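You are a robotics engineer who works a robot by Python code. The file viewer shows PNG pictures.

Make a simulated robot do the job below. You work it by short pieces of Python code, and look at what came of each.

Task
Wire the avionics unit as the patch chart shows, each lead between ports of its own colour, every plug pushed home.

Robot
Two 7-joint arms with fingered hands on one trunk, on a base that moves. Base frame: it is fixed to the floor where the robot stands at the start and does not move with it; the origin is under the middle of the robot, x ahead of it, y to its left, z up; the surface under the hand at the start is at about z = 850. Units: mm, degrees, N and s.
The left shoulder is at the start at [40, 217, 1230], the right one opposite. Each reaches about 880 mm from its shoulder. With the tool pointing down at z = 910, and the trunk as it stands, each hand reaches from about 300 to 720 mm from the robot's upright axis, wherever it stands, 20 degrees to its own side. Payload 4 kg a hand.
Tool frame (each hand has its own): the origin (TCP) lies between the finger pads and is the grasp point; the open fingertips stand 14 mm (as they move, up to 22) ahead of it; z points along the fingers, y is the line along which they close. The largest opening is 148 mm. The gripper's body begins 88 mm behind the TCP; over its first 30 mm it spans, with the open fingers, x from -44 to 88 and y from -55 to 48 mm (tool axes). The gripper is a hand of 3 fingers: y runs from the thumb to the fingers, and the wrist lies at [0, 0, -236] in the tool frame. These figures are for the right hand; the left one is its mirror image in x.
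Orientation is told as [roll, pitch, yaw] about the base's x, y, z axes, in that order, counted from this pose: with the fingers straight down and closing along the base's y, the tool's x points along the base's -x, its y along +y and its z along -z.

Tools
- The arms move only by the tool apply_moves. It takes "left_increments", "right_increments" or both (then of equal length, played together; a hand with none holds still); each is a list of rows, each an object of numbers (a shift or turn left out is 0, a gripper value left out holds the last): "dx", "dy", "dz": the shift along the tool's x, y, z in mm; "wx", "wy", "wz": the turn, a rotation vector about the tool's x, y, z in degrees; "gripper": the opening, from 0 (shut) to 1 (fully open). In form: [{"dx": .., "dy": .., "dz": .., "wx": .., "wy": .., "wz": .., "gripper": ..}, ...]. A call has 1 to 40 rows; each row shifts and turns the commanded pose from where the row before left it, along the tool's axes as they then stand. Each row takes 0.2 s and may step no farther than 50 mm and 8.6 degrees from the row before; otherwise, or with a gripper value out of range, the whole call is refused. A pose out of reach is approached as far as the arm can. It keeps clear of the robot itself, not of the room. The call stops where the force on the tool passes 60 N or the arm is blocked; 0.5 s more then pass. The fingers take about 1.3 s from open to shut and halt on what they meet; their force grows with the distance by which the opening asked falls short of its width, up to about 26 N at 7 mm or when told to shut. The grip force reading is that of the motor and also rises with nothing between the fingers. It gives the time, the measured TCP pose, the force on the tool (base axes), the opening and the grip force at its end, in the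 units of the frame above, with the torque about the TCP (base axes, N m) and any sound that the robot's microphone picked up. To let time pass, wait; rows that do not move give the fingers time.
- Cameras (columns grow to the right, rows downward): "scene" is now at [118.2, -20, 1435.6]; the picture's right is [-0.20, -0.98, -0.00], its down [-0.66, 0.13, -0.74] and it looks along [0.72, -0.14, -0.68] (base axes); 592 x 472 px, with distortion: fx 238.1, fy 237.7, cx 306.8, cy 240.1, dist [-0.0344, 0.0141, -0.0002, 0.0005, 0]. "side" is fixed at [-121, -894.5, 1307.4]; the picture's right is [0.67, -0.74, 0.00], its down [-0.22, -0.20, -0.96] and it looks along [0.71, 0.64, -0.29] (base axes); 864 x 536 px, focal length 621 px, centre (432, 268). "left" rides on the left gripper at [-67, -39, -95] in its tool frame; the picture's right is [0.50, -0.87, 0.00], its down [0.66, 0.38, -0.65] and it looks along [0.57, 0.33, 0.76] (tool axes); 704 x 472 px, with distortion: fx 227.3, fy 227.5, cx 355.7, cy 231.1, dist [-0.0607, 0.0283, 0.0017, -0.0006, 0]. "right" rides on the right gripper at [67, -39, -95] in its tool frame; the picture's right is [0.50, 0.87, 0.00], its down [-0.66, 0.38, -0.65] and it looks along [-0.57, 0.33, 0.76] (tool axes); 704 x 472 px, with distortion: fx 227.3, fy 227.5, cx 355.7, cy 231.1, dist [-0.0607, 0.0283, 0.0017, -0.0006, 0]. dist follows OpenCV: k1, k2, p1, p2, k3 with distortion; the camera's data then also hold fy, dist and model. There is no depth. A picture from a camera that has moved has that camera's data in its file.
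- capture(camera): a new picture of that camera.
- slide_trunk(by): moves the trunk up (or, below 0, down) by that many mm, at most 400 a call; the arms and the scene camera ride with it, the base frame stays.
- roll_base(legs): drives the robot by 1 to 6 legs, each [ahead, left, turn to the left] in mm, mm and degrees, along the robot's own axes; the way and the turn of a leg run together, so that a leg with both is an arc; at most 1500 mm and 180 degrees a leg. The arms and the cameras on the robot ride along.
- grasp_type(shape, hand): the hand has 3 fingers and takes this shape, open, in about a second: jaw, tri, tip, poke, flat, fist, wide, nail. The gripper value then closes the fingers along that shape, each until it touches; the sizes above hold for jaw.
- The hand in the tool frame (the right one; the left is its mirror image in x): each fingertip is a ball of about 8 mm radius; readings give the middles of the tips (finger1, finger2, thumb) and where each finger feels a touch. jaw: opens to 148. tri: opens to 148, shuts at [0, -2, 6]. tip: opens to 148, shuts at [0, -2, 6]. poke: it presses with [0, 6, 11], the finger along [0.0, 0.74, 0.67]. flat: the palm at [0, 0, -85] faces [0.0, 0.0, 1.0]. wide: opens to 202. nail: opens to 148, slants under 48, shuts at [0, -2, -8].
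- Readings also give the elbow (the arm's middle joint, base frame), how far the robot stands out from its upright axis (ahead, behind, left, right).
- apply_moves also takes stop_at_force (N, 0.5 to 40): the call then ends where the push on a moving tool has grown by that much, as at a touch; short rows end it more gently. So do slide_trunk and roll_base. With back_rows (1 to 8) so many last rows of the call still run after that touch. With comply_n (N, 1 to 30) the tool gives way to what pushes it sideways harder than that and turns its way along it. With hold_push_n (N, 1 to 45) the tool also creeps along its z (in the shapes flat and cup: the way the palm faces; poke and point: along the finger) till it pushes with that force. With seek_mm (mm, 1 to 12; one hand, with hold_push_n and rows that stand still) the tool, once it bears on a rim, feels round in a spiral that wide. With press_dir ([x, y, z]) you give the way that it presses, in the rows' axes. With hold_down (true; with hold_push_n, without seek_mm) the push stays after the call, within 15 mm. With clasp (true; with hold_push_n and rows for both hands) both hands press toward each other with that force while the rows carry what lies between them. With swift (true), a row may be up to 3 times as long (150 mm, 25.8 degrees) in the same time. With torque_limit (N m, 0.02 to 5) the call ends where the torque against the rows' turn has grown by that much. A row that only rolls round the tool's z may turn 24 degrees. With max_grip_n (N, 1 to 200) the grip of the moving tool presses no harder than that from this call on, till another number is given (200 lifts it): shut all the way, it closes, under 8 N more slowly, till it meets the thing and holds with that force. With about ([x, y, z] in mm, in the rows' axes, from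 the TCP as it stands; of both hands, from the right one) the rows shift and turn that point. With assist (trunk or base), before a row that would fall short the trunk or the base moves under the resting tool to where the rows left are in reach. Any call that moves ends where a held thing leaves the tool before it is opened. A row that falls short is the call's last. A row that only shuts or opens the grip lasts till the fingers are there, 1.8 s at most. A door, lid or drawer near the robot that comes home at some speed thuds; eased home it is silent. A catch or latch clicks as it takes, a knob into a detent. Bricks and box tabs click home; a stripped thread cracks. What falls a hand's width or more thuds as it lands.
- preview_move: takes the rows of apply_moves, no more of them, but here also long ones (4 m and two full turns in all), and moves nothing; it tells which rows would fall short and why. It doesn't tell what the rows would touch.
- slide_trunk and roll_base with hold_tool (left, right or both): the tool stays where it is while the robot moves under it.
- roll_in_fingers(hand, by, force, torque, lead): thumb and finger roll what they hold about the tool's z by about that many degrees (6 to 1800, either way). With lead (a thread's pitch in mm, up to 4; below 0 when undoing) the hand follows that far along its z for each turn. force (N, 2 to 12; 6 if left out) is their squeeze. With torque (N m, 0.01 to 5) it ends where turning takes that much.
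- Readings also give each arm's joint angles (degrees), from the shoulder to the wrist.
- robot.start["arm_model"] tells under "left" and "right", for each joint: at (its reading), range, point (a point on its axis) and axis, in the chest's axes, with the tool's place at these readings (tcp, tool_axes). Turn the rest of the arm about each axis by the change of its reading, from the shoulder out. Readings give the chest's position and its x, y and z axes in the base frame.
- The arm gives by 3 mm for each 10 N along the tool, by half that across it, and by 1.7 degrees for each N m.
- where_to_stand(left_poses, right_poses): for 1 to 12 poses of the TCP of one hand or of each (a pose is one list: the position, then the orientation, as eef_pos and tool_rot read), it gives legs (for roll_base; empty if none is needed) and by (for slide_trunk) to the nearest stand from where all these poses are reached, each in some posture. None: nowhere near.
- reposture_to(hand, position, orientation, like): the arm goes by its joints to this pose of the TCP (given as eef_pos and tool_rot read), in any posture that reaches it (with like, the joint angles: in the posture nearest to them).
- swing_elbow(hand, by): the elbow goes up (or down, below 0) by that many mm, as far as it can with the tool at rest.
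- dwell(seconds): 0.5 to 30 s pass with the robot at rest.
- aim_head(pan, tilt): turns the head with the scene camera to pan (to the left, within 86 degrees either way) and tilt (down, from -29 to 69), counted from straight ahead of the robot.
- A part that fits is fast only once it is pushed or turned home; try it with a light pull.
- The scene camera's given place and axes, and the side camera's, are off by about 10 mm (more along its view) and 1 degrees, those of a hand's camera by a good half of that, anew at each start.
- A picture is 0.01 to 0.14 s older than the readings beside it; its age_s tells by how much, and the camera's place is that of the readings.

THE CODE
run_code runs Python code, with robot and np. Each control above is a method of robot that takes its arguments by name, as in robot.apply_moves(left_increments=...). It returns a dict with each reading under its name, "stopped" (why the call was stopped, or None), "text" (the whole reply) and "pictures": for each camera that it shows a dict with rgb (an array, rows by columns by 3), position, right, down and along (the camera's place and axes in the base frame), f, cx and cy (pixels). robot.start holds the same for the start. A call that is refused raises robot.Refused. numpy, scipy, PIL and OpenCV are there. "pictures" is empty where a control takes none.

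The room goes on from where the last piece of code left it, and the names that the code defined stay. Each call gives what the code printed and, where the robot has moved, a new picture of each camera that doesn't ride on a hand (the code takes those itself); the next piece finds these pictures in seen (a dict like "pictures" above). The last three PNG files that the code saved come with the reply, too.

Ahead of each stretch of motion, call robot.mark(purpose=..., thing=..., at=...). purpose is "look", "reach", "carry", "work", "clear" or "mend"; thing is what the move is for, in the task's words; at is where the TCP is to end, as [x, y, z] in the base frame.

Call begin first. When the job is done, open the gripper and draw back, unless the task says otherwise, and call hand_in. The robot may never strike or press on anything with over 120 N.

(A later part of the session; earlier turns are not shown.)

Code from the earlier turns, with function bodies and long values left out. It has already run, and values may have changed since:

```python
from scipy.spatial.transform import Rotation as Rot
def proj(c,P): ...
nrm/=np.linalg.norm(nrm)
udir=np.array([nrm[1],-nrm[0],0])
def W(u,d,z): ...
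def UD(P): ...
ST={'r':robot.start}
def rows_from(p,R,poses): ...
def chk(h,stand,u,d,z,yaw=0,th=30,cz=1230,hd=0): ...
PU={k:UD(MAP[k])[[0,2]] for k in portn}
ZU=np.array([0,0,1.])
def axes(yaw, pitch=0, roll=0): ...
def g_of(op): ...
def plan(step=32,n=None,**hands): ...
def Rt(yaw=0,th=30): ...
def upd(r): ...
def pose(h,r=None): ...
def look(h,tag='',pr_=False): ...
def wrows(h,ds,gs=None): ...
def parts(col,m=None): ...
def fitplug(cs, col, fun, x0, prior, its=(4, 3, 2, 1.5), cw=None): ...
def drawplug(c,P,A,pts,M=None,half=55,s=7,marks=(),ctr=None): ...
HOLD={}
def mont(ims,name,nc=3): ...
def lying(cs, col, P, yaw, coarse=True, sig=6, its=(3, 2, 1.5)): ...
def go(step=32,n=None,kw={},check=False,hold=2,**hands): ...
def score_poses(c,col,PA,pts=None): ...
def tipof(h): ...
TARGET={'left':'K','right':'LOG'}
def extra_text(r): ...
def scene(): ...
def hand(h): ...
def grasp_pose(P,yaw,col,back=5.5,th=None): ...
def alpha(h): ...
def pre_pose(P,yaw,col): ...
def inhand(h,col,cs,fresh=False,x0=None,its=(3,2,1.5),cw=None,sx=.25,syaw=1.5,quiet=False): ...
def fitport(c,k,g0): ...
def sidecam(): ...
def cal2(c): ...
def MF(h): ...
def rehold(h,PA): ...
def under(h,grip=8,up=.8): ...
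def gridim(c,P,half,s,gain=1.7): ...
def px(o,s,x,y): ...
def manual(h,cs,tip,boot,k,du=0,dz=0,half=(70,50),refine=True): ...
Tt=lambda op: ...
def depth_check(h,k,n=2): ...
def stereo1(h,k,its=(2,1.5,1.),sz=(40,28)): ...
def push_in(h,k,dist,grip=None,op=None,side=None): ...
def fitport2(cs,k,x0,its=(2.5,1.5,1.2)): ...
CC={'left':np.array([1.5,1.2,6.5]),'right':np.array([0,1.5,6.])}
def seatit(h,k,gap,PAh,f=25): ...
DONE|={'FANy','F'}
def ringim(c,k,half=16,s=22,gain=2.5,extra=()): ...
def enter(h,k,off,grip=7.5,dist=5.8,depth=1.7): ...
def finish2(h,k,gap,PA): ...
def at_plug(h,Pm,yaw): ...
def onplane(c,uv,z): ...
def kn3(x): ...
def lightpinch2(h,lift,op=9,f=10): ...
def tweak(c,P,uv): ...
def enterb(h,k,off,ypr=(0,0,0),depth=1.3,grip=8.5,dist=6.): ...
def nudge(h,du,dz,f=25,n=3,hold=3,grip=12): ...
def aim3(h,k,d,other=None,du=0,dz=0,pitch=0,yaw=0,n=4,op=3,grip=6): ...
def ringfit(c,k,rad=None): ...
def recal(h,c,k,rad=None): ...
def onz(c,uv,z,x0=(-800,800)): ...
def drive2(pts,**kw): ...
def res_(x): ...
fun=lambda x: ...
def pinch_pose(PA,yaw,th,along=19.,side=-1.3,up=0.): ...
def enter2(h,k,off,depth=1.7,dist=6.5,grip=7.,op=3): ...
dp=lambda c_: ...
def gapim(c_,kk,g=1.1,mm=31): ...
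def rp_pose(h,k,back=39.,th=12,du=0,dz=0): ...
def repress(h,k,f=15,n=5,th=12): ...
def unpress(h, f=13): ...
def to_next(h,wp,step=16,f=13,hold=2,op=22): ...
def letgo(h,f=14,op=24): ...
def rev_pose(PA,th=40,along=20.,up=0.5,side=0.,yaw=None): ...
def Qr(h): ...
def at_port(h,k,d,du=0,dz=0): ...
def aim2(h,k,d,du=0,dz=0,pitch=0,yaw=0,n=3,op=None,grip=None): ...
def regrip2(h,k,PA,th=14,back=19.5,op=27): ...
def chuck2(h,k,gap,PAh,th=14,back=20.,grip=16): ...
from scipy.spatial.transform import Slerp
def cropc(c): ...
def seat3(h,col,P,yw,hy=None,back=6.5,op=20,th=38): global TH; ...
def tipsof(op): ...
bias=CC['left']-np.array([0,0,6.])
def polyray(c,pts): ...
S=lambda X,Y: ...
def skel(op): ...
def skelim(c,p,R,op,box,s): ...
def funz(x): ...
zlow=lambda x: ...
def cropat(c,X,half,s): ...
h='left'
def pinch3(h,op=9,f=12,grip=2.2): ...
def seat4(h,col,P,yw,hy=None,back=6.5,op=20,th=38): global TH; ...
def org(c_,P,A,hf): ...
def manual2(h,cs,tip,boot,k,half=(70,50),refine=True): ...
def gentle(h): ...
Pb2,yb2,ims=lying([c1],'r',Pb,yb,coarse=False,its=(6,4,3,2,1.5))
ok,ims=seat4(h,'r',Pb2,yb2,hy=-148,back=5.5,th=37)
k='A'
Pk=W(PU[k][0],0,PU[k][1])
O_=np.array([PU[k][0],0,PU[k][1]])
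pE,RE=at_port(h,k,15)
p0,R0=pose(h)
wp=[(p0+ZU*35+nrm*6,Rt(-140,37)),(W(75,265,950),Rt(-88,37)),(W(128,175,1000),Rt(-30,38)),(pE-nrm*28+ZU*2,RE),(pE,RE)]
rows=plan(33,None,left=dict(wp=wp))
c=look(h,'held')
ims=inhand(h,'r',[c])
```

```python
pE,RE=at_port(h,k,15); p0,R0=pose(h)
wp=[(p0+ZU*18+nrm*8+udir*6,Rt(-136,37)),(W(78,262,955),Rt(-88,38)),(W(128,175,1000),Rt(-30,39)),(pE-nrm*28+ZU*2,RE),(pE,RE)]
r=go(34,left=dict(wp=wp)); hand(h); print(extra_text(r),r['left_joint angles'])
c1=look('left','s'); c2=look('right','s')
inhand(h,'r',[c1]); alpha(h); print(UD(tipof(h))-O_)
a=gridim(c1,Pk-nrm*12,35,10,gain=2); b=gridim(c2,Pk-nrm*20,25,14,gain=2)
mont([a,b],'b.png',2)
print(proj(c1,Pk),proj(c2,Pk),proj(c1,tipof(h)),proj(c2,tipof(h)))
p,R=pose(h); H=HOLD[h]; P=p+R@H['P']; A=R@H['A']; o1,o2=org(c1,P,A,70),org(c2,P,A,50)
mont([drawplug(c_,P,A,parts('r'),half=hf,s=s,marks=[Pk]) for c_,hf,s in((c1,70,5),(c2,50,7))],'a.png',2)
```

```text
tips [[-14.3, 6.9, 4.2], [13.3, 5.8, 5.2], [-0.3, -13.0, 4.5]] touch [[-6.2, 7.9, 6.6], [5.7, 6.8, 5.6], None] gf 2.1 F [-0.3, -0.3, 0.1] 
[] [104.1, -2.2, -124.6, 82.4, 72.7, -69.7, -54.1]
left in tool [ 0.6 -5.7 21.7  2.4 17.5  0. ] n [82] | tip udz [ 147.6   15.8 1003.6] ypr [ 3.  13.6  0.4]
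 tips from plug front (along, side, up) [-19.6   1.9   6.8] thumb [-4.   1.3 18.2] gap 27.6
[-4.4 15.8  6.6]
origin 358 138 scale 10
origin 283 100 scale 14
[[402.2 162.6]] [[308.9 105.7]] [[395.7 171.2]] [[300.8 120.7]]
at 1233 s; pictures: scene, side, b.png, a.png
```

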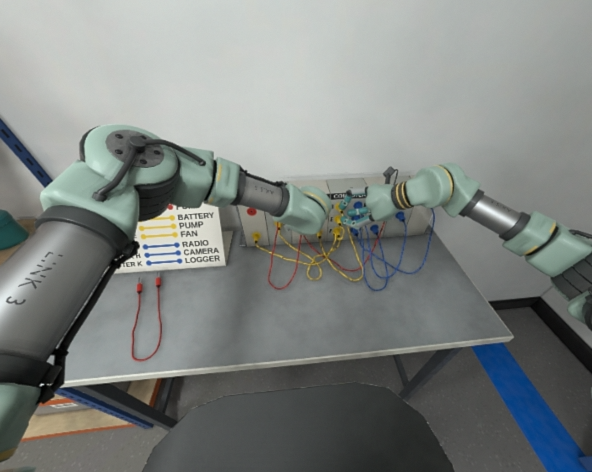

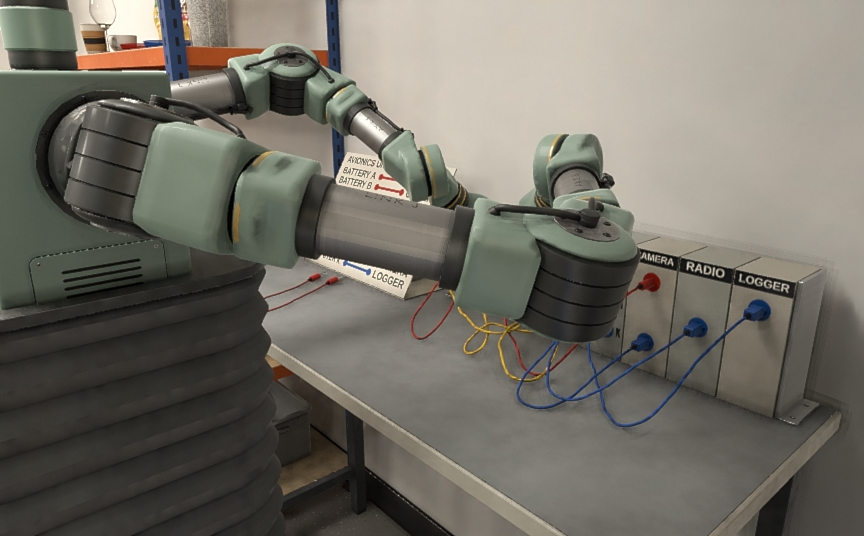

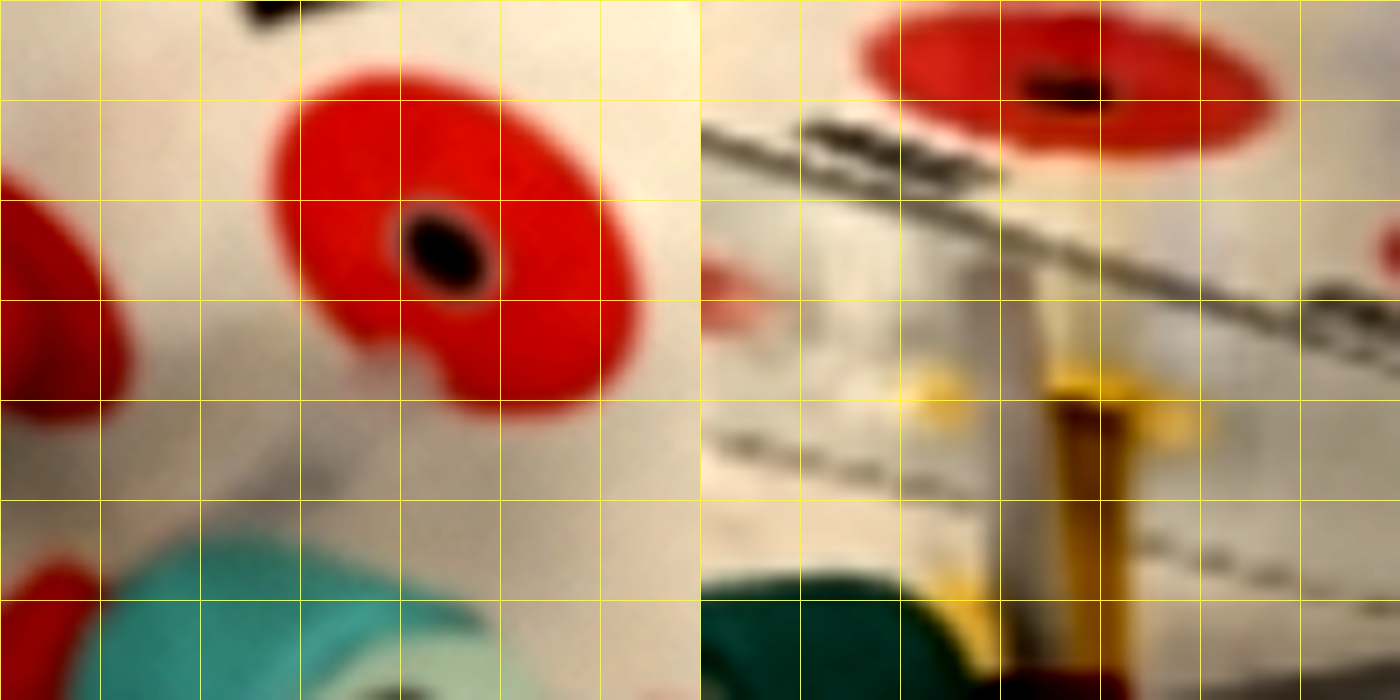

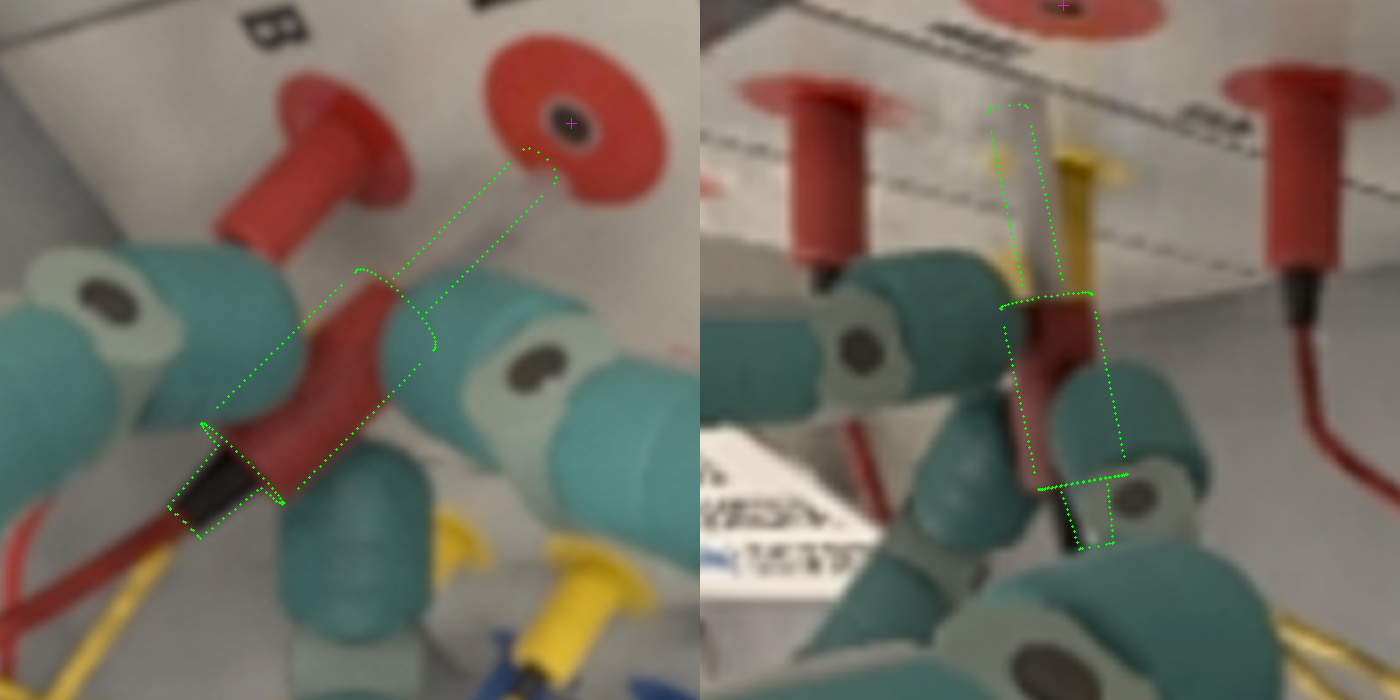

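```python
c1t=tweak(c1,Pk,px((358,138),10,446,254)); c2t=tweak(c2,Pk,px((283,100),14,368,91))
manual2(h,[c1t,c2t],[px((358,138),10,424,358),px((283,100),14,295,259)],[px(o1,5,183,523),px(o2,7,386,549)],k)
t_st=1231.5; H0=dict(HOLD[h])
def hinge(H,dp,along=19.5,up=4.):
    piv=H['P']-H['A'][:,0]*along+H['A'][:,2]*up; Q=Rot.from_rotvec(-H['A'][:,1]*np.radians(dp)).as_matrix()
    return piv+Q@(H['P']-piv),Q@H['A']
def fithinge(c,H,x0=0,rg=(-4,12)):
    p,R=pose(c['hand']); pts=parts(H['col'])
    def fn(x):
        P_,A_=hinge(H,x[0]); return p+R@(P_+x[1:4]),R@A_,pts
    G=np.arange(rg[0],rg[1],.7); s_=score_poses(c,H['col'],[fn(np.r_[g,0,0,0])[:2] for g in G],pts); g0=G[int(np.argmax(s_))]
    x,M,f=fitplug([c],H['col'],fn,np.r_[g0,0,0,0],lambda x:np.r_[(x[0]-g0)/5,x[1:4]/.5],(2,1.5)); P_,A_=hinge(H,x[0])
    return x,P_+x[1:4],A_,drawplug(c,*fn(x),M[0],half=70,s=5,marks=[Pk])
robot.mark(purpose='work',thing='red plug into BATTERY A',at=list(at_port(h,k,-27)[0]))
P_,A_=hinge(H0,3.); HOLD[h]=dict(H0,P=P_,A=A_)
aim2(h,k,6.,dz=-.5,pitch=1,n=3)
c1=look('left','s'); t1=ST['r']['t']; x,P_,A_,im=fithinge(c1,H0); HOLD[h]=dict(H0,P=P_,A=A_); print('hinge',x,'t',t1,UD(tipof(h))-O_)
c2=look('right','s'); p,R=pose(h)
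mont([im,drawplug(c2,p+R@P_,R@A_,parts('r'),half=50,s=7,marks=[Pk])],'b.png',2)
```

```text
len 67.4 pitch 11.6 yaw -1.7 [-0.4  0.3 -0.4 -0.5] [ 0.2 -0.2  0.1  0.4] tip [-0.5 13.   6.2]
left in tool [ 2.1 -7.  22.4 -2.8 10.7  0. ] n [54, 39] | tip udz [ 151.5   14.1 1002.7] ypr [-2.1 10.7  0.2]
 tips from plug front (along, side, up) [-21.5   1.6   5.6] thumb [-6.5  2.  17.8] gap 27.6
tip-target [-0.5 14.1  5.7]
 tips [[-14.3, 6.9, 4.2], [13.3, 5.8, 5.2], [-0.3, -13.0, 4.5]] touch [[-7.2, 7.8, 5.6], [5.5, 6.8, 6.1], None] gf 1.4 F [-0.3, 0.4, -0.3] 
hinge [ 1.   0.3  1.1 -0.3] t 1234.2 [ 1.3  8.9 -1.7]
at 1234 s; pictures: scene, side, a.png, b.png
```

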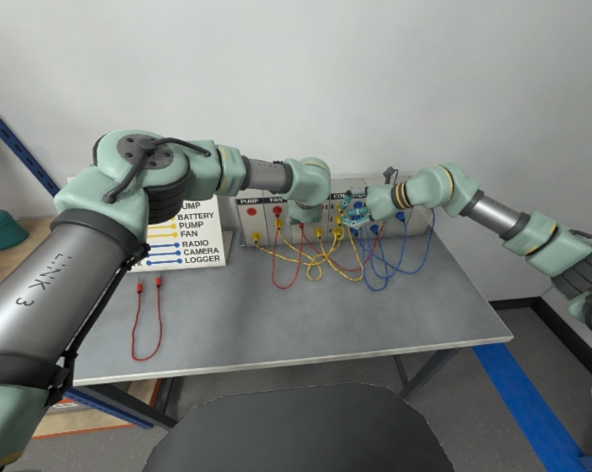

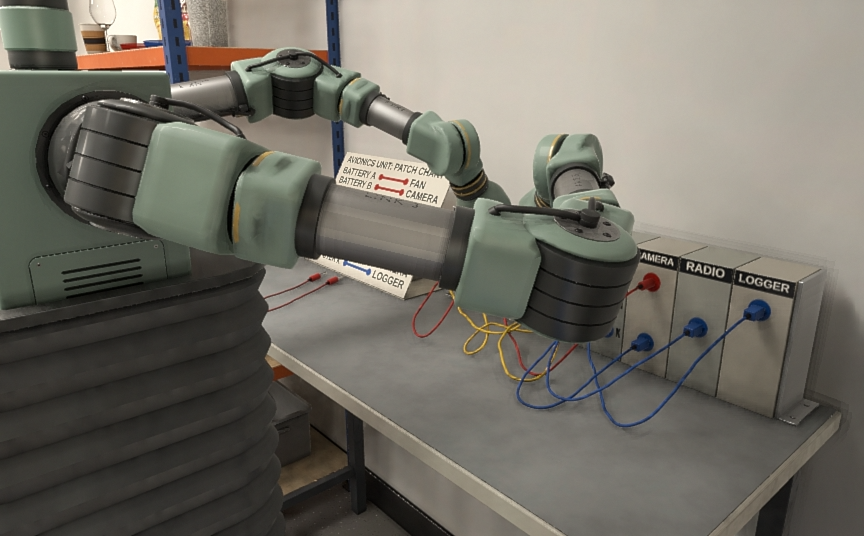

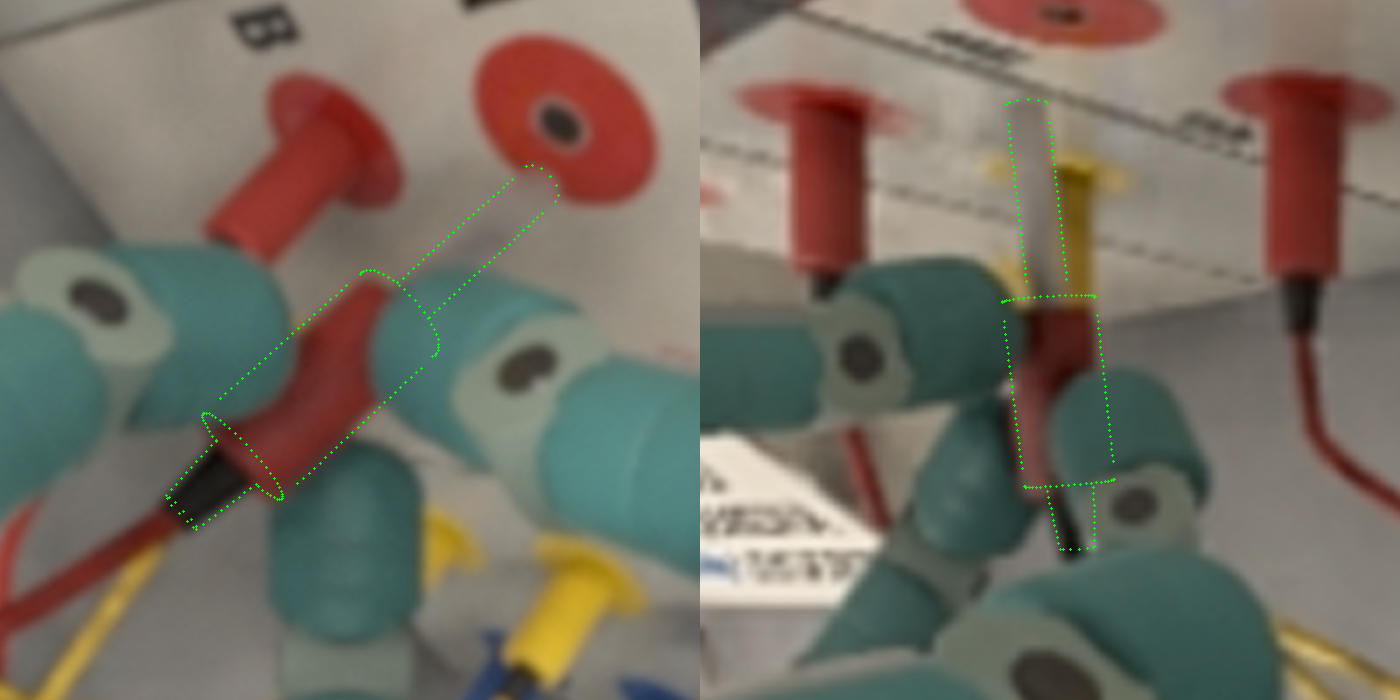

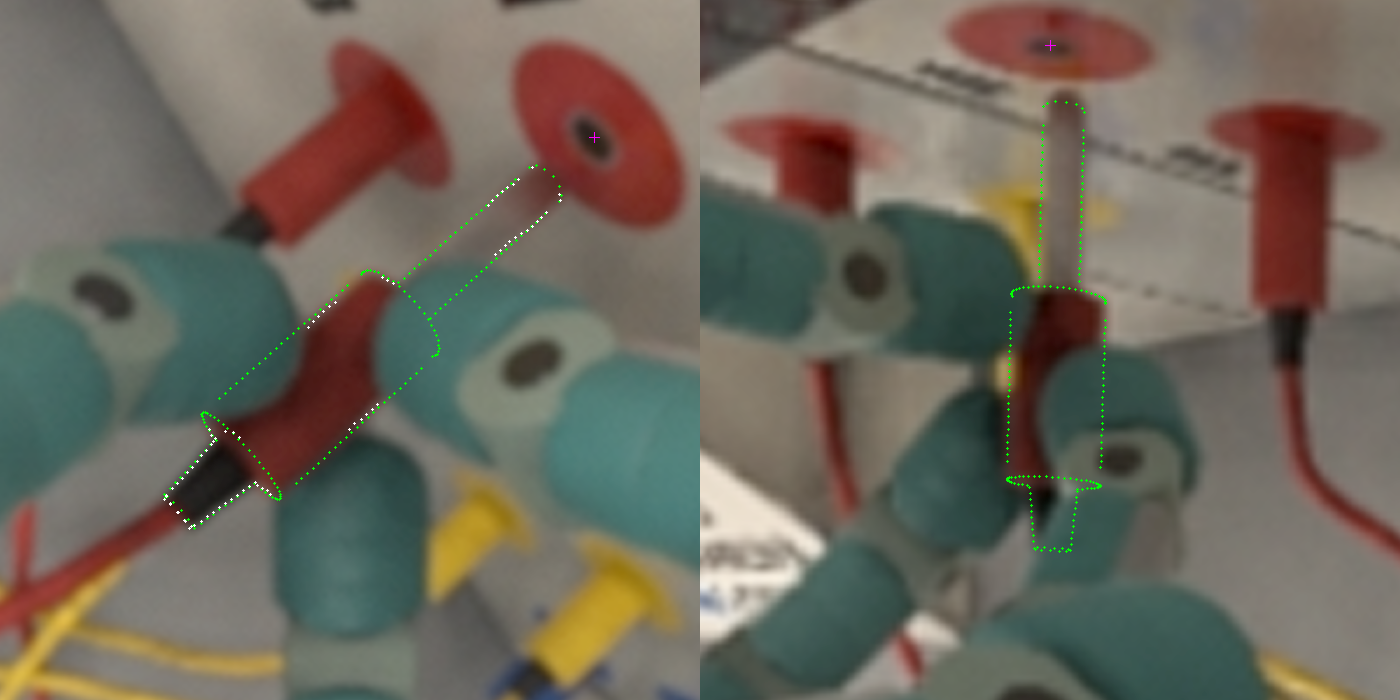

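```python
v=-udir*1.3+ZU*1.4
r=upd(robot.apply_moves(left_increments=wrows(h,[v*.7+nrm*2.5,v*.3+nrm*3,nrm*2.5,nrm*2.5,nrm*2.5,nrm*2.5,nrm*2.5,nrm*2,nrm*1.5,0*ZU,0*ZU]))); print(MF(h)); hand(h)
c1=look('left','s'); c2=look('right','s'); c2=tweak(c2,Pk,px((283,100),14,368,91))
x,PA,im=fitport(c1,k,16); x2,PA_2,im2=fitport(c2,k,16); mont([im,im2],'a.png',2)
```

```text
STOPPED: stopped in row 10 (left hand): the held thing left the tool; the commanded pose is now the measured one
[-0.3  0.1  0.7]
 tips [[-12.8, 7.8, 5.6], [13.3, 5.8, 5.2], [-0.3, -13.0, 4.5]] touch [[-6.5, 9.4, 7.0], [6.3, 8.3, 8.3], None] gf 2.1 F [-0.1, 0.3, 0.7] 
in port A gap,yaw,pitch,du,dz [21.5  1.4  6.6  0.3  0.2] n 99
in port A gap,yaw,pitch,du,dz [20.1  0.1  2.8  0.1 -0. ] n 56
at 1239 s; pictures: scene, side, a.png
```

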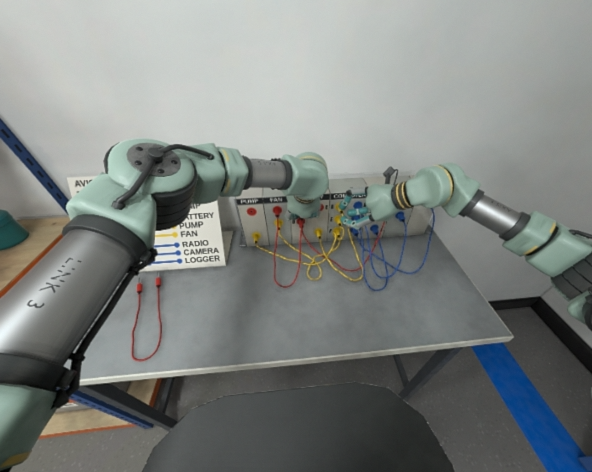

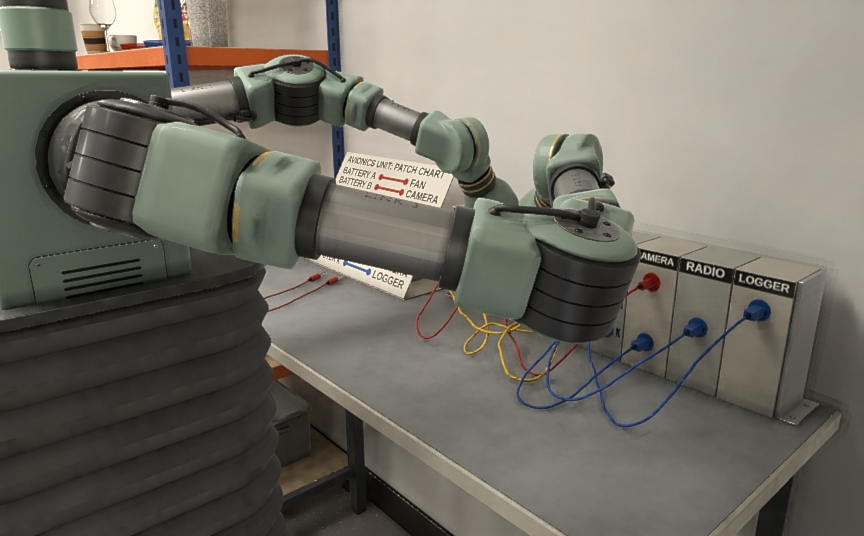

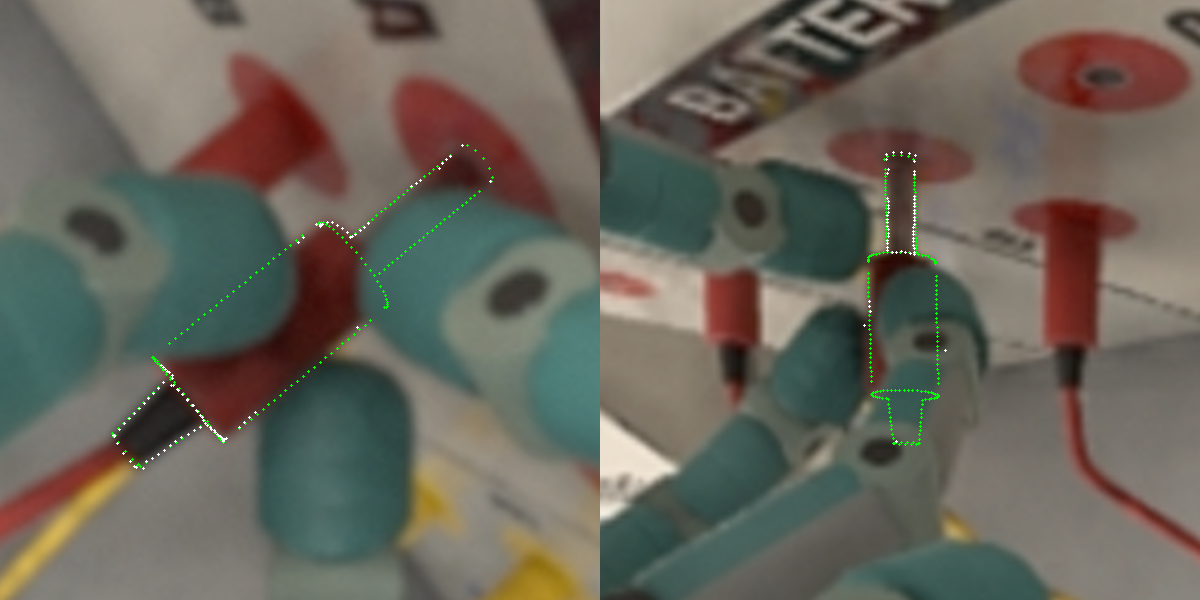

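```python
p0,R0=pose(h); print([(UD(p0+R0@(np.array(t)+bias))-O_).round(1) for t in ST['r']['left_fingertips']], np.degrees(np.arcsin(-R0[2,2])))
cc0=p0+R0@CC[h]; Rn=Rt(0,12); a_pl=axes(.5,9)[:,0]; ccn=Pk-a_pl*(22+19.5)
sl=Slerp([0,1],Rot.from_matrix([R0,Rn])); dl=ccn-cc0; dd=nrm*(dl@nrm); dlat=dl-dd; print(UD(cc0)-O_,UD(ccn)-O_)
steps=[(0.0,-.05,0,19),(.19,.35,.12,26),(.39,.7,.4,26),(.59,.9,.7,26),(.8,1,.92,25),(1,1,1,25)]
PS=[]
for fr,fd,fl,op in steps:
    R_=sl(fr).as_matrix(); p_=cc0+dd*fd+dlat*fl-R_@CC[h]; PS.append((p_,R_,g_of(op)))
    T=[p_+R_@(t+bias) for t in tipsof(op)]
    print(op,[(UD(t)-O_).round(0).tolist() for t in T],'clear',[float(round(np.linalg.norm(np.cross(t-Pk,axes(0,3)[:,0]))-15,1)) for t in T],[float(round(np.linalg.norm(np.cross(t-Pk,axes(0,13)[:,0]))-15,1)) for t in T])
print([float(round(np.linalg.norm([r_['wx'],r_['wy'],r_['wz']]),1)) for r_ in rows_from(p0,R0,PS)])
```

```text
[array([-13. ,  39.6,   4.8]), array([13., 37.,  6.]), array([-1.1, 23. , 18. ])] 53.22919116062387
[-0.5 32.5  9. ] [ 0.4 41.  -6.5]
19 [[-15.0, 40.0, 4.0], [15.0, 38.0, 4.0], [-1.0, 18.0, 19.0]] clear [1.5, 1.0, 5.4] [5.0, 4.3, 8.1]
26 [[-18.0, 44.0, -0.0], [18.0, 42.0, -0.0], [-1.0, 21.0, 22.0]] clear [3.5, 3.2, 8.0] [5.8, 5.3, 11.0]
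26 [[-18.0, 45.0, -6.0], [18.0, 44.0, -6.0], [-0.0, 26.0, 20.0]] clear [3.5, 3.6, 5.9] [3.8, 3.8, 9.8]
26 [[-18.0, 46.0, -11.0], [18.0, 45.0, -11.0], [-0.0, 30.0, 17.0]] clear [5.0, 5.4, 3.1] [3.0, 3.5, 7.9]
25 [[-17.0, 45.0, -15.0], [18.0, 44.0, -15.0], [0.0, 34.0, 14.0]] clear [6.5, 7.0, 0.7] [3.0, 3.7, 6.2]
25 [[-17.0, 43.0, -17.0], [18.0, 43.0, -17.0], [0.0, 37.0, 14.0]] clear [7.5, 8.1, 0.5] [3.6, 4.3, 6.5]
[0.0, 7.9, 8.3, 8.3, 8.7, 8.3]
at 1239 s; pictures: none, as the robot has not moved
```

```python
Rn=Rt(0,13.5); sl=Slerp([0,1],Rot.from_matrix([R0,Rn]))
steps=[(0.0,-.08,0,19),(.2,.3,.12,26),(.4,.65,.4,26),(.6,.9,.7,26),(.8,1,.92,26),(1,1,1,25)]
PS=[]
for fr,fd,fl,op in steps:
    R_=sl(fr).as_matrix(); PS.append((cc0+dd*fd+dlat*fl-R_@CC[h],R_,g_of(op)))
pl_=PS[-1][0]; PS+=[(pl_,Rn),(pl_,Rn,0.),(pl_,Rn),(pl_+ZU*2+nrm*.7,Rn),(pl_+ZU*4+nrm*1.5,Rn),(pl_+ZU*4+nrm*1.5,Rn)]
r=upd(robot.apply_moves(left_increments=rows_from(p0,R0,PS),max_grip_n=14)); hand(h); print(MF(h),extra_text(r))
c1=look('left','s'); c2=look('right','s'); c2=tweak(c2,Pk,px((283,100),14,368,91))
x,PA,im=fitport(c1,k,21); x2,PA_2,im2=fitport(c2,k,21); mont([im,im2],'a.png',2)
```

```text
tips [[-7.1, 3.8, 5.1], [6.7, 4.1, 5.2], [0.3, -18.8, 6.1]] touch [[-4.5, -0.7, 3.7], [3.9, 0.5, 5.2], [-1.1, -13.6, 6.9]] gf 14.5 F [-0.4, 0.4, -3.2] 
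[-0.3  0.4 -3.2] []
in port A gap,yaw,pitch,du,dz [13.   0.7 -6.9  0.   0.1] n 52
in port A gap,yaw,pitch,du,dz [20.7  0.4 -4.9 -0.2  0.2] n 96
at 1247 s; pictures: scene, side, a.png
```

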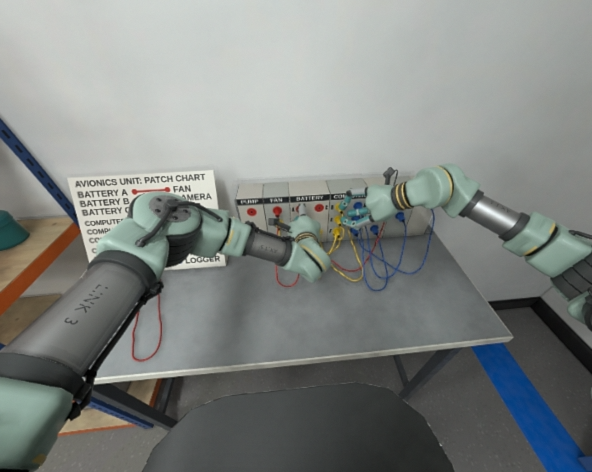

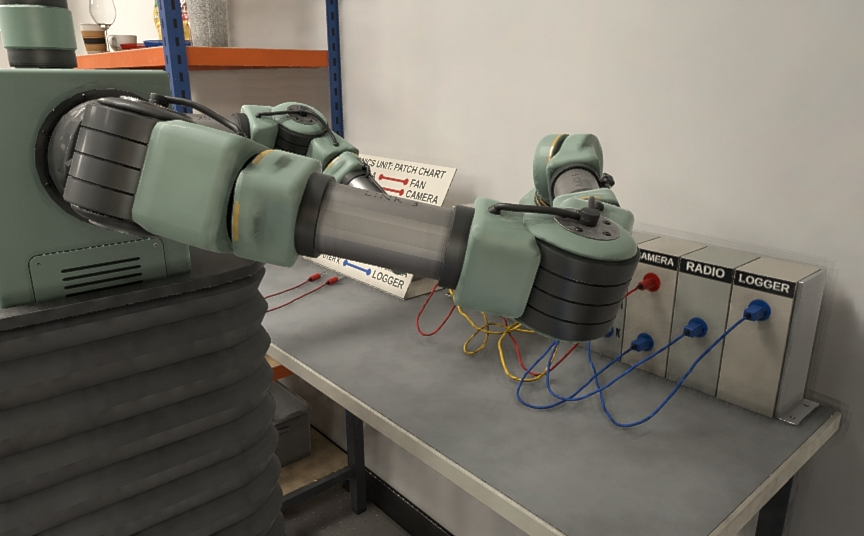

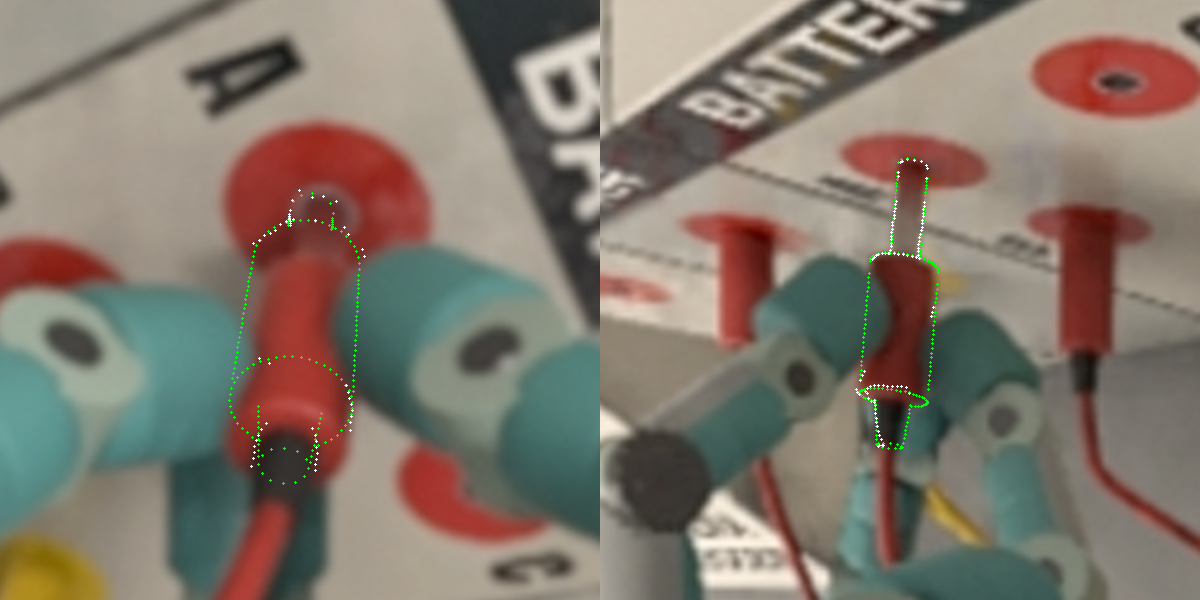

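```python
p,R=pose(h); PA0=(Pk-nrm*20.7,axes(0)); HOLD[h]=dict(col='r',P=R.T@(PA0[0]+ZU*3-p),A=R.T@PA0[1])
r=upd(robot.apply_moves(left_increments=wrows(h,[-ZU*1.8,-ZU*1.8+nrm*1.5,nrm*2.5,nrm*2.5,0*ZU,0*ZU]),max_grip_n=22)); print(MF(h)); hand(h)
F=MF(h)
if F[1]<16 and abs(F[0])<5 and abs(F[2])<6:
    sn=nudge(h,np.clip(F[0]*.3,-1,1),np.clip(F[2]*.4,-2,1.5)+1.,f=25,n=4,hold=6,grip=26); print(sn)
c1=look('left','s'); c2=look('right','s')
mont([gapim(c1,k,mm=40),gapim(c2,k,mm=40)],'a.png',2)
```

```text
[-0.1  6.5  2.1]
 tips [[-5.6, 3.5, 4.0], [5.2, 3.3, 5.2], [0.4, -18.9, 5.2]] touch [[-2.9, -0.2, 4.0], [1.5, 0.1, 4.2], [0.4, -13.3, 5.9]] gf 22.2 F [-6.9, 0.0, 1.6] 
nudge F [-2.2 19.6  1.4] tip d -30.7 ['heard: snap']
 tips [[-5.6, 6.9, 4.1], [5.3, 4.9, 3.5], [0.1, -16.9, 4.0]] touch [[-1.3, 2.6, 3.2], [0.7, 1.2, 3.3], [-0.1, -12.8, 5.3]] gf 25.5 F [-19.2, 4.6, 1.4] snap
True
at 1251 s; pictures: scene, side, a.png
```

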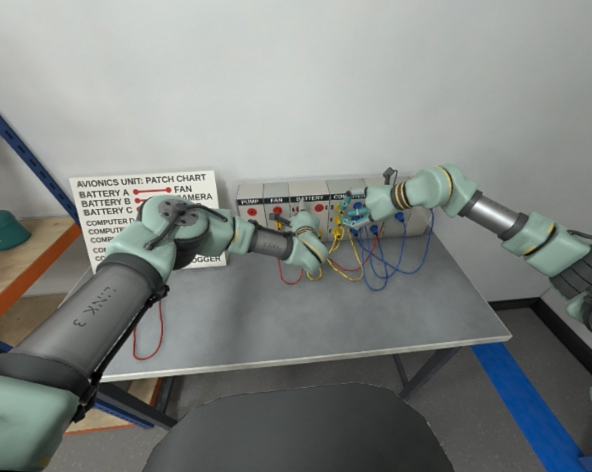

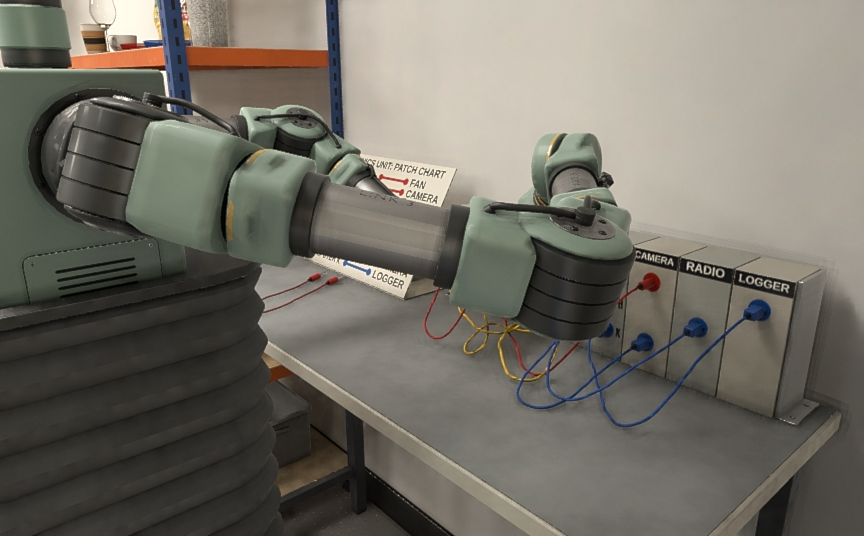

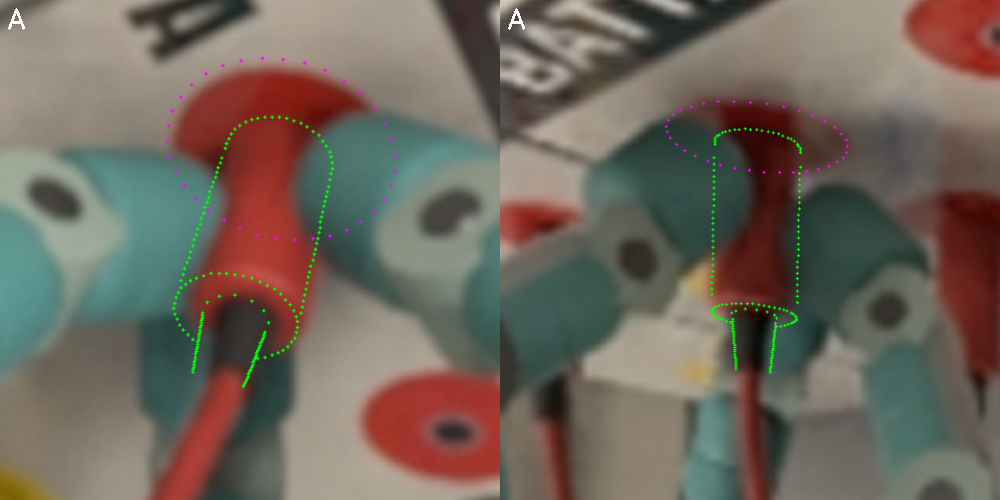

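```python
ok=gentle(h); print(ok); hand(h)
p0,R0=pose(h); robot.mark(purpose='clear',thing='red plug in BATTERY A',at=list(p0-nrm*70+ZU*45))
r=upd(robot.apply_moves(left_increments=wrows(h,[nrm*1.4,0*ZU,ZU*7-nrm*5,ZU*11-nrm*14,ZU*12-nrm*20,ZU*10-nrm*20,ZU*5-nrm*11,0*ZU],[None,g_of(30)]+[None]*6),max_grip_n=16)); hand(h); print(extra_text(r))
HOLD.pop(h,None); DONE.add(k); TARGET.pop(h,None)
c1=look('left','rel'); c2=look('right','s'); cs=scene(); sd=sidecam(); sd['hand']='side'
mont([gapim(c2,kk) for kk in ('A','FANr','B','FANy','PUMPy','BATy')],'a.png',3); print(UD(pose(h)[0]),UD(pose('right')[0]))
P1,y1,i1=lying([sd,cs],'r',W(-348,149,855),20); P2,y2,i2=lying([sd,cs],'r',W(-298,130,855),20)
mont(i1+i2,'b.png',2)
```

```text
eased [ 1.9  0.7 -1.5] []
pull F [ 3.8 -3.5 -1.5] went back 0.4 []
True
 tips [[-5.8, 5.2, 4.3], [4.7, 5.3, 5.3], [0.1, -16.9, 4.0]] touch [[-1.5, 3.3, 4.8], [2.1, 2.4, 4.2], [-0.4, -12.8, 5.3]] gf 26.4 F [3.0, -4.2, -1.5] 
 tips [[-19.9, 11.6, 5.3], [19.9, 11.5, 5.9], [0.1, -23.1, 5.6]] touch None gf 0.1 F [0.6, -0.7, -0.1] 
[]
[ 148.5   92.4 1039.3] [ 274.1  105.1 1051.2]
lying r [-342.   155.3  855.5] 22.5 n [191, 174]
lying r [-293.4  138.4  855.5] 22.1 n [186, 192]
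at 1256 s; pictures: scene, side, a.png, b.png
```

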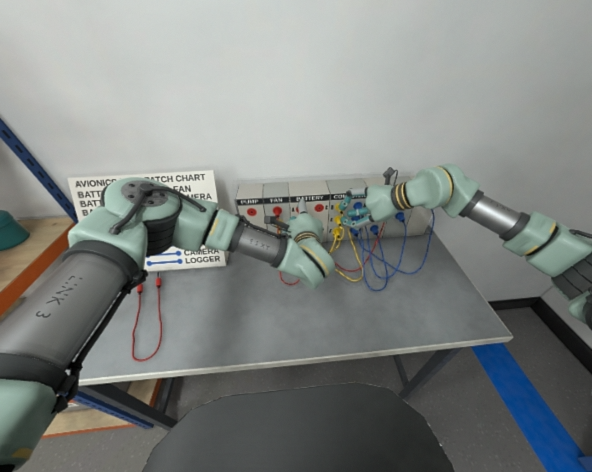

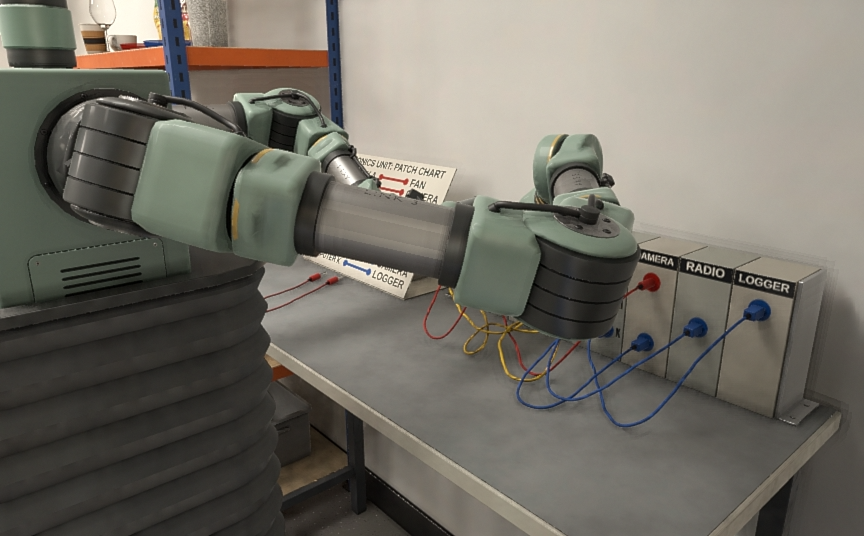

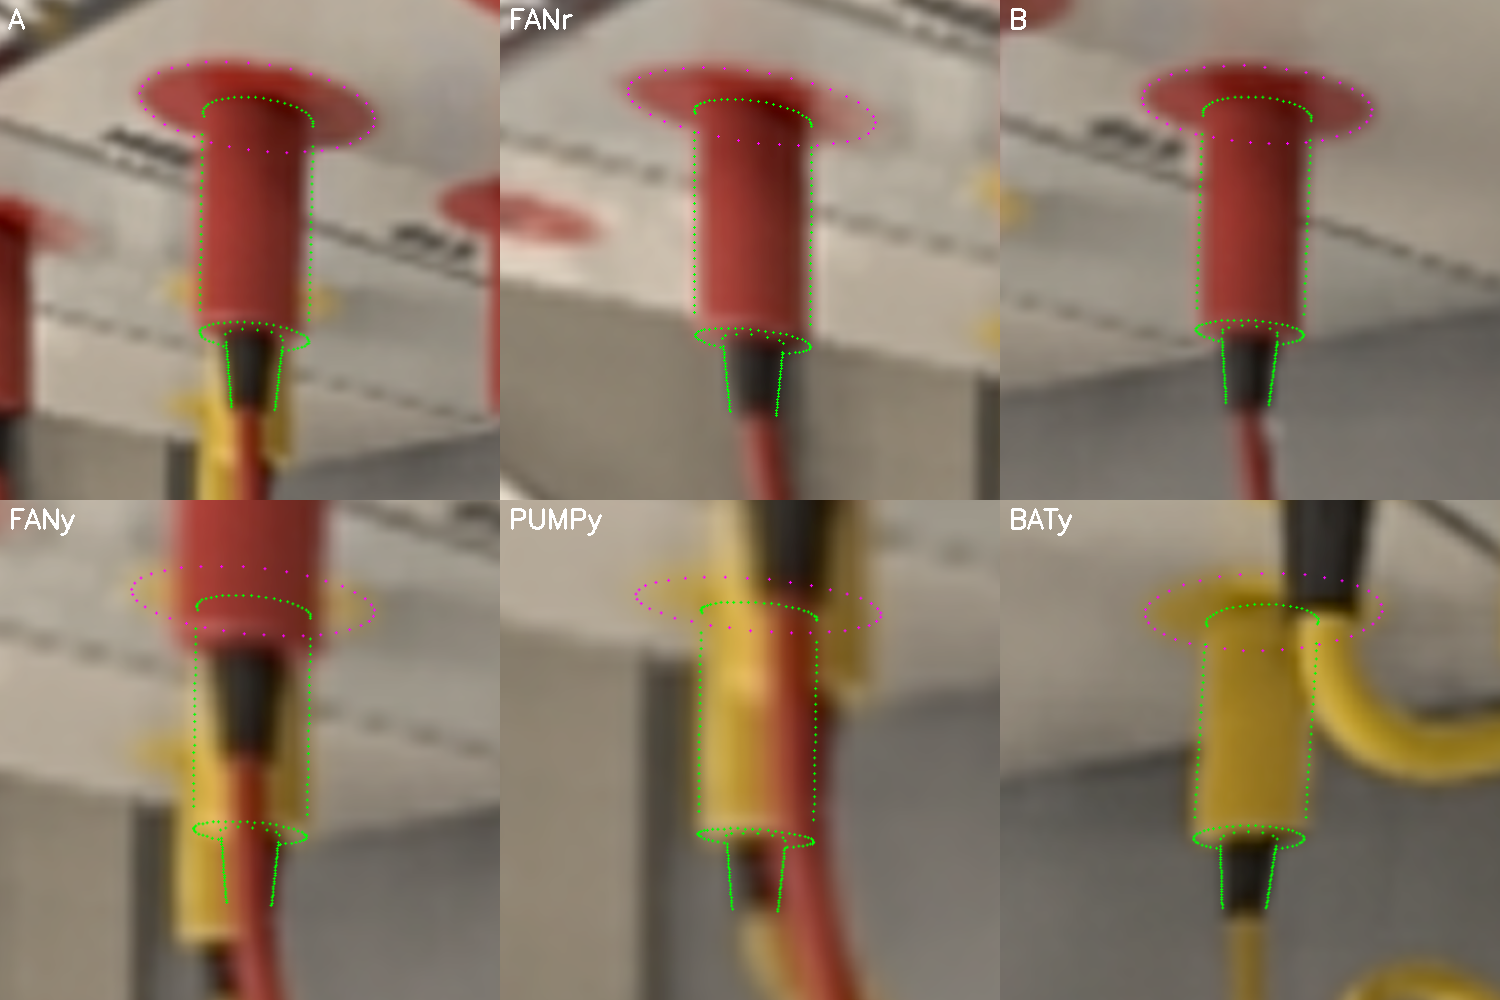

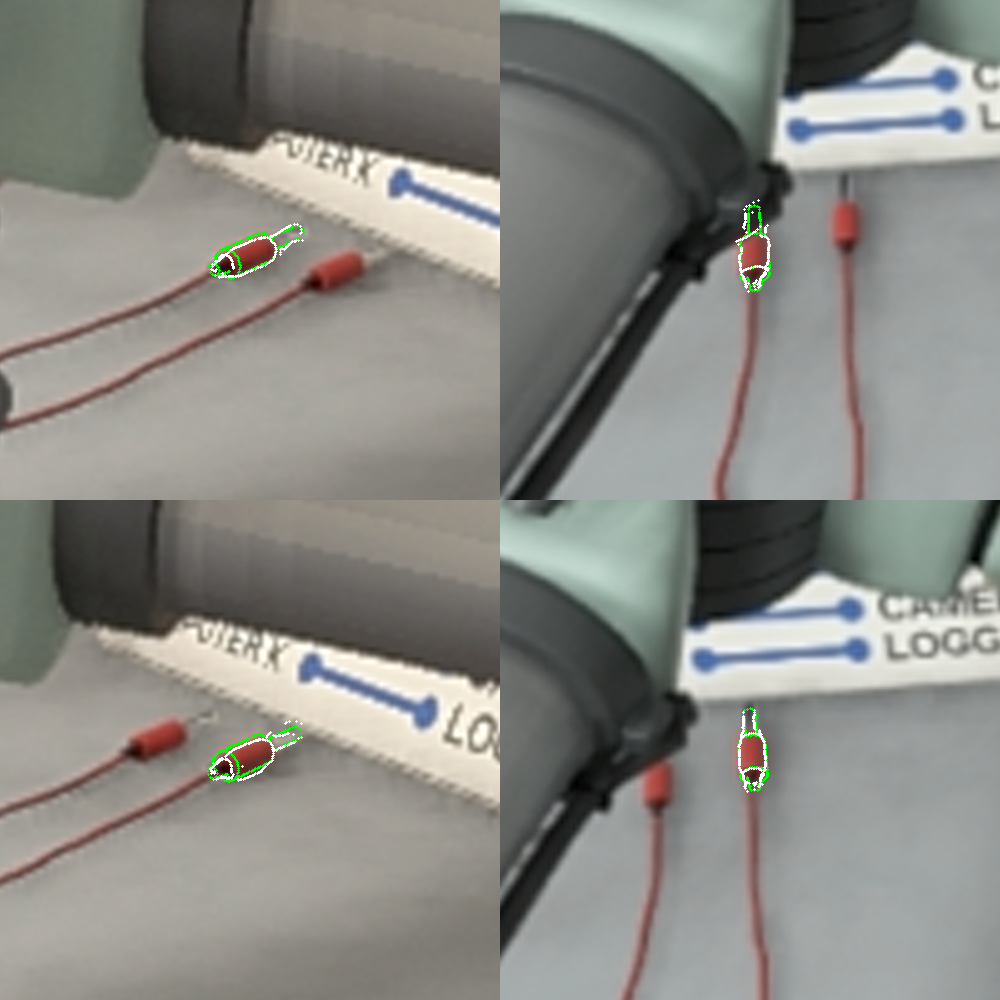

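```python
TH=37
P2=W(-295,136,855.5); y2=22.
pg,Rg=grasp_pose(P2,y2,'r',5.5,37); g=UD(pg); print(g)
for bu in (100,50,0):
    print(bu,chk('left',(bu,737),g[0],g[1],g[2],22,37),chk('left',(bu,737),211,55,1005,0,48),chk('left',(bu,737),211,22,999,0,14))
pp,Rp=pre_pose(P2,y2,'r'); pp=pp+axes(y2)[:,0]*7+ZU*6
p0,R0=pose(h)
wp=[(W(110,160,1045),Rt(0,20)),(W(-120,205,1000),Rt(10,32)),(pp+ZU*32+udir*16-nrm*14,Rt(20,37)),(pp,Rp)]
rows=plan(34,None,left=dict(wp=wp)); print(len(rows['left_increments']))
print(robot.preview_move(**rows)['text'])
# follow the arm model along the path for the elbow
print(ST['r']['left_joint angles'],UD(ST['r']['left_elbow']))
```

```text
[-292.9  141.1  867.6]
100 (np.True_, array([ 48.,  55., -73., 102.,  31., -77., -71.]), array([ 216.,  499., 1080.]), np.float64(0.38), 42) (np.True_, array([ 79.,  -9., -81.,  59.,  64., -92., -83.]), array([ 386.,  132., 1170.]), np.float64(0.28), 14) (np.True_, array([ 64.,  -8., -81.,  62.,   9., -81., -71.]), array([ 358.,  136., 1078.]), np.float64(0.33), 15)
50 (np.True_, array([ 48.,  49., -72., 104.,  32., -87., -68.]), array([ 235.,  474., 1062.]), np.float64(0.38), 40) (np.True_, array([ 80., -19., -81.,  43.,  62., -86., -88.]), array([ 367.,   70., 1180.]), np.float64(0.19), 4) (np.True_, array([ 65., -18., -82.,  47.,   7., -76., -70.]), array([ 345.,   77., 1094.]), np.float64(0.24), 5)
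0 (np.True_, array([ 47.,  43., -71., 105.,  34., -96., -64.]), array([ 254.,  444., 1043.]), np.float64(0.38), 39) (np.False_, array([ 81., -23., -80.,  32.,  60., -83., -91.]), array([ 357.,   48., 1186.]), np.float64(0.12), 0) (np.False_, array([ 67., -23., -84.,  28.,   4., -67., -69.]), array([ 336.,   47., 1108.]), np.float64(0.11), 0)
22
every row is in reach
left fingertips at the last pose, as now bent (base frame): [[703.0, 185.0, 879.0], [714.0, 146.0, 877.0], [729.0, 171.0, 905.0]]
[92.7, 1.5, -118.6, 97.6, 47.6, -107.3, -26.6] [ -95.9  331.5 1231. ]
at 1256 s; pictures: scene, side
```

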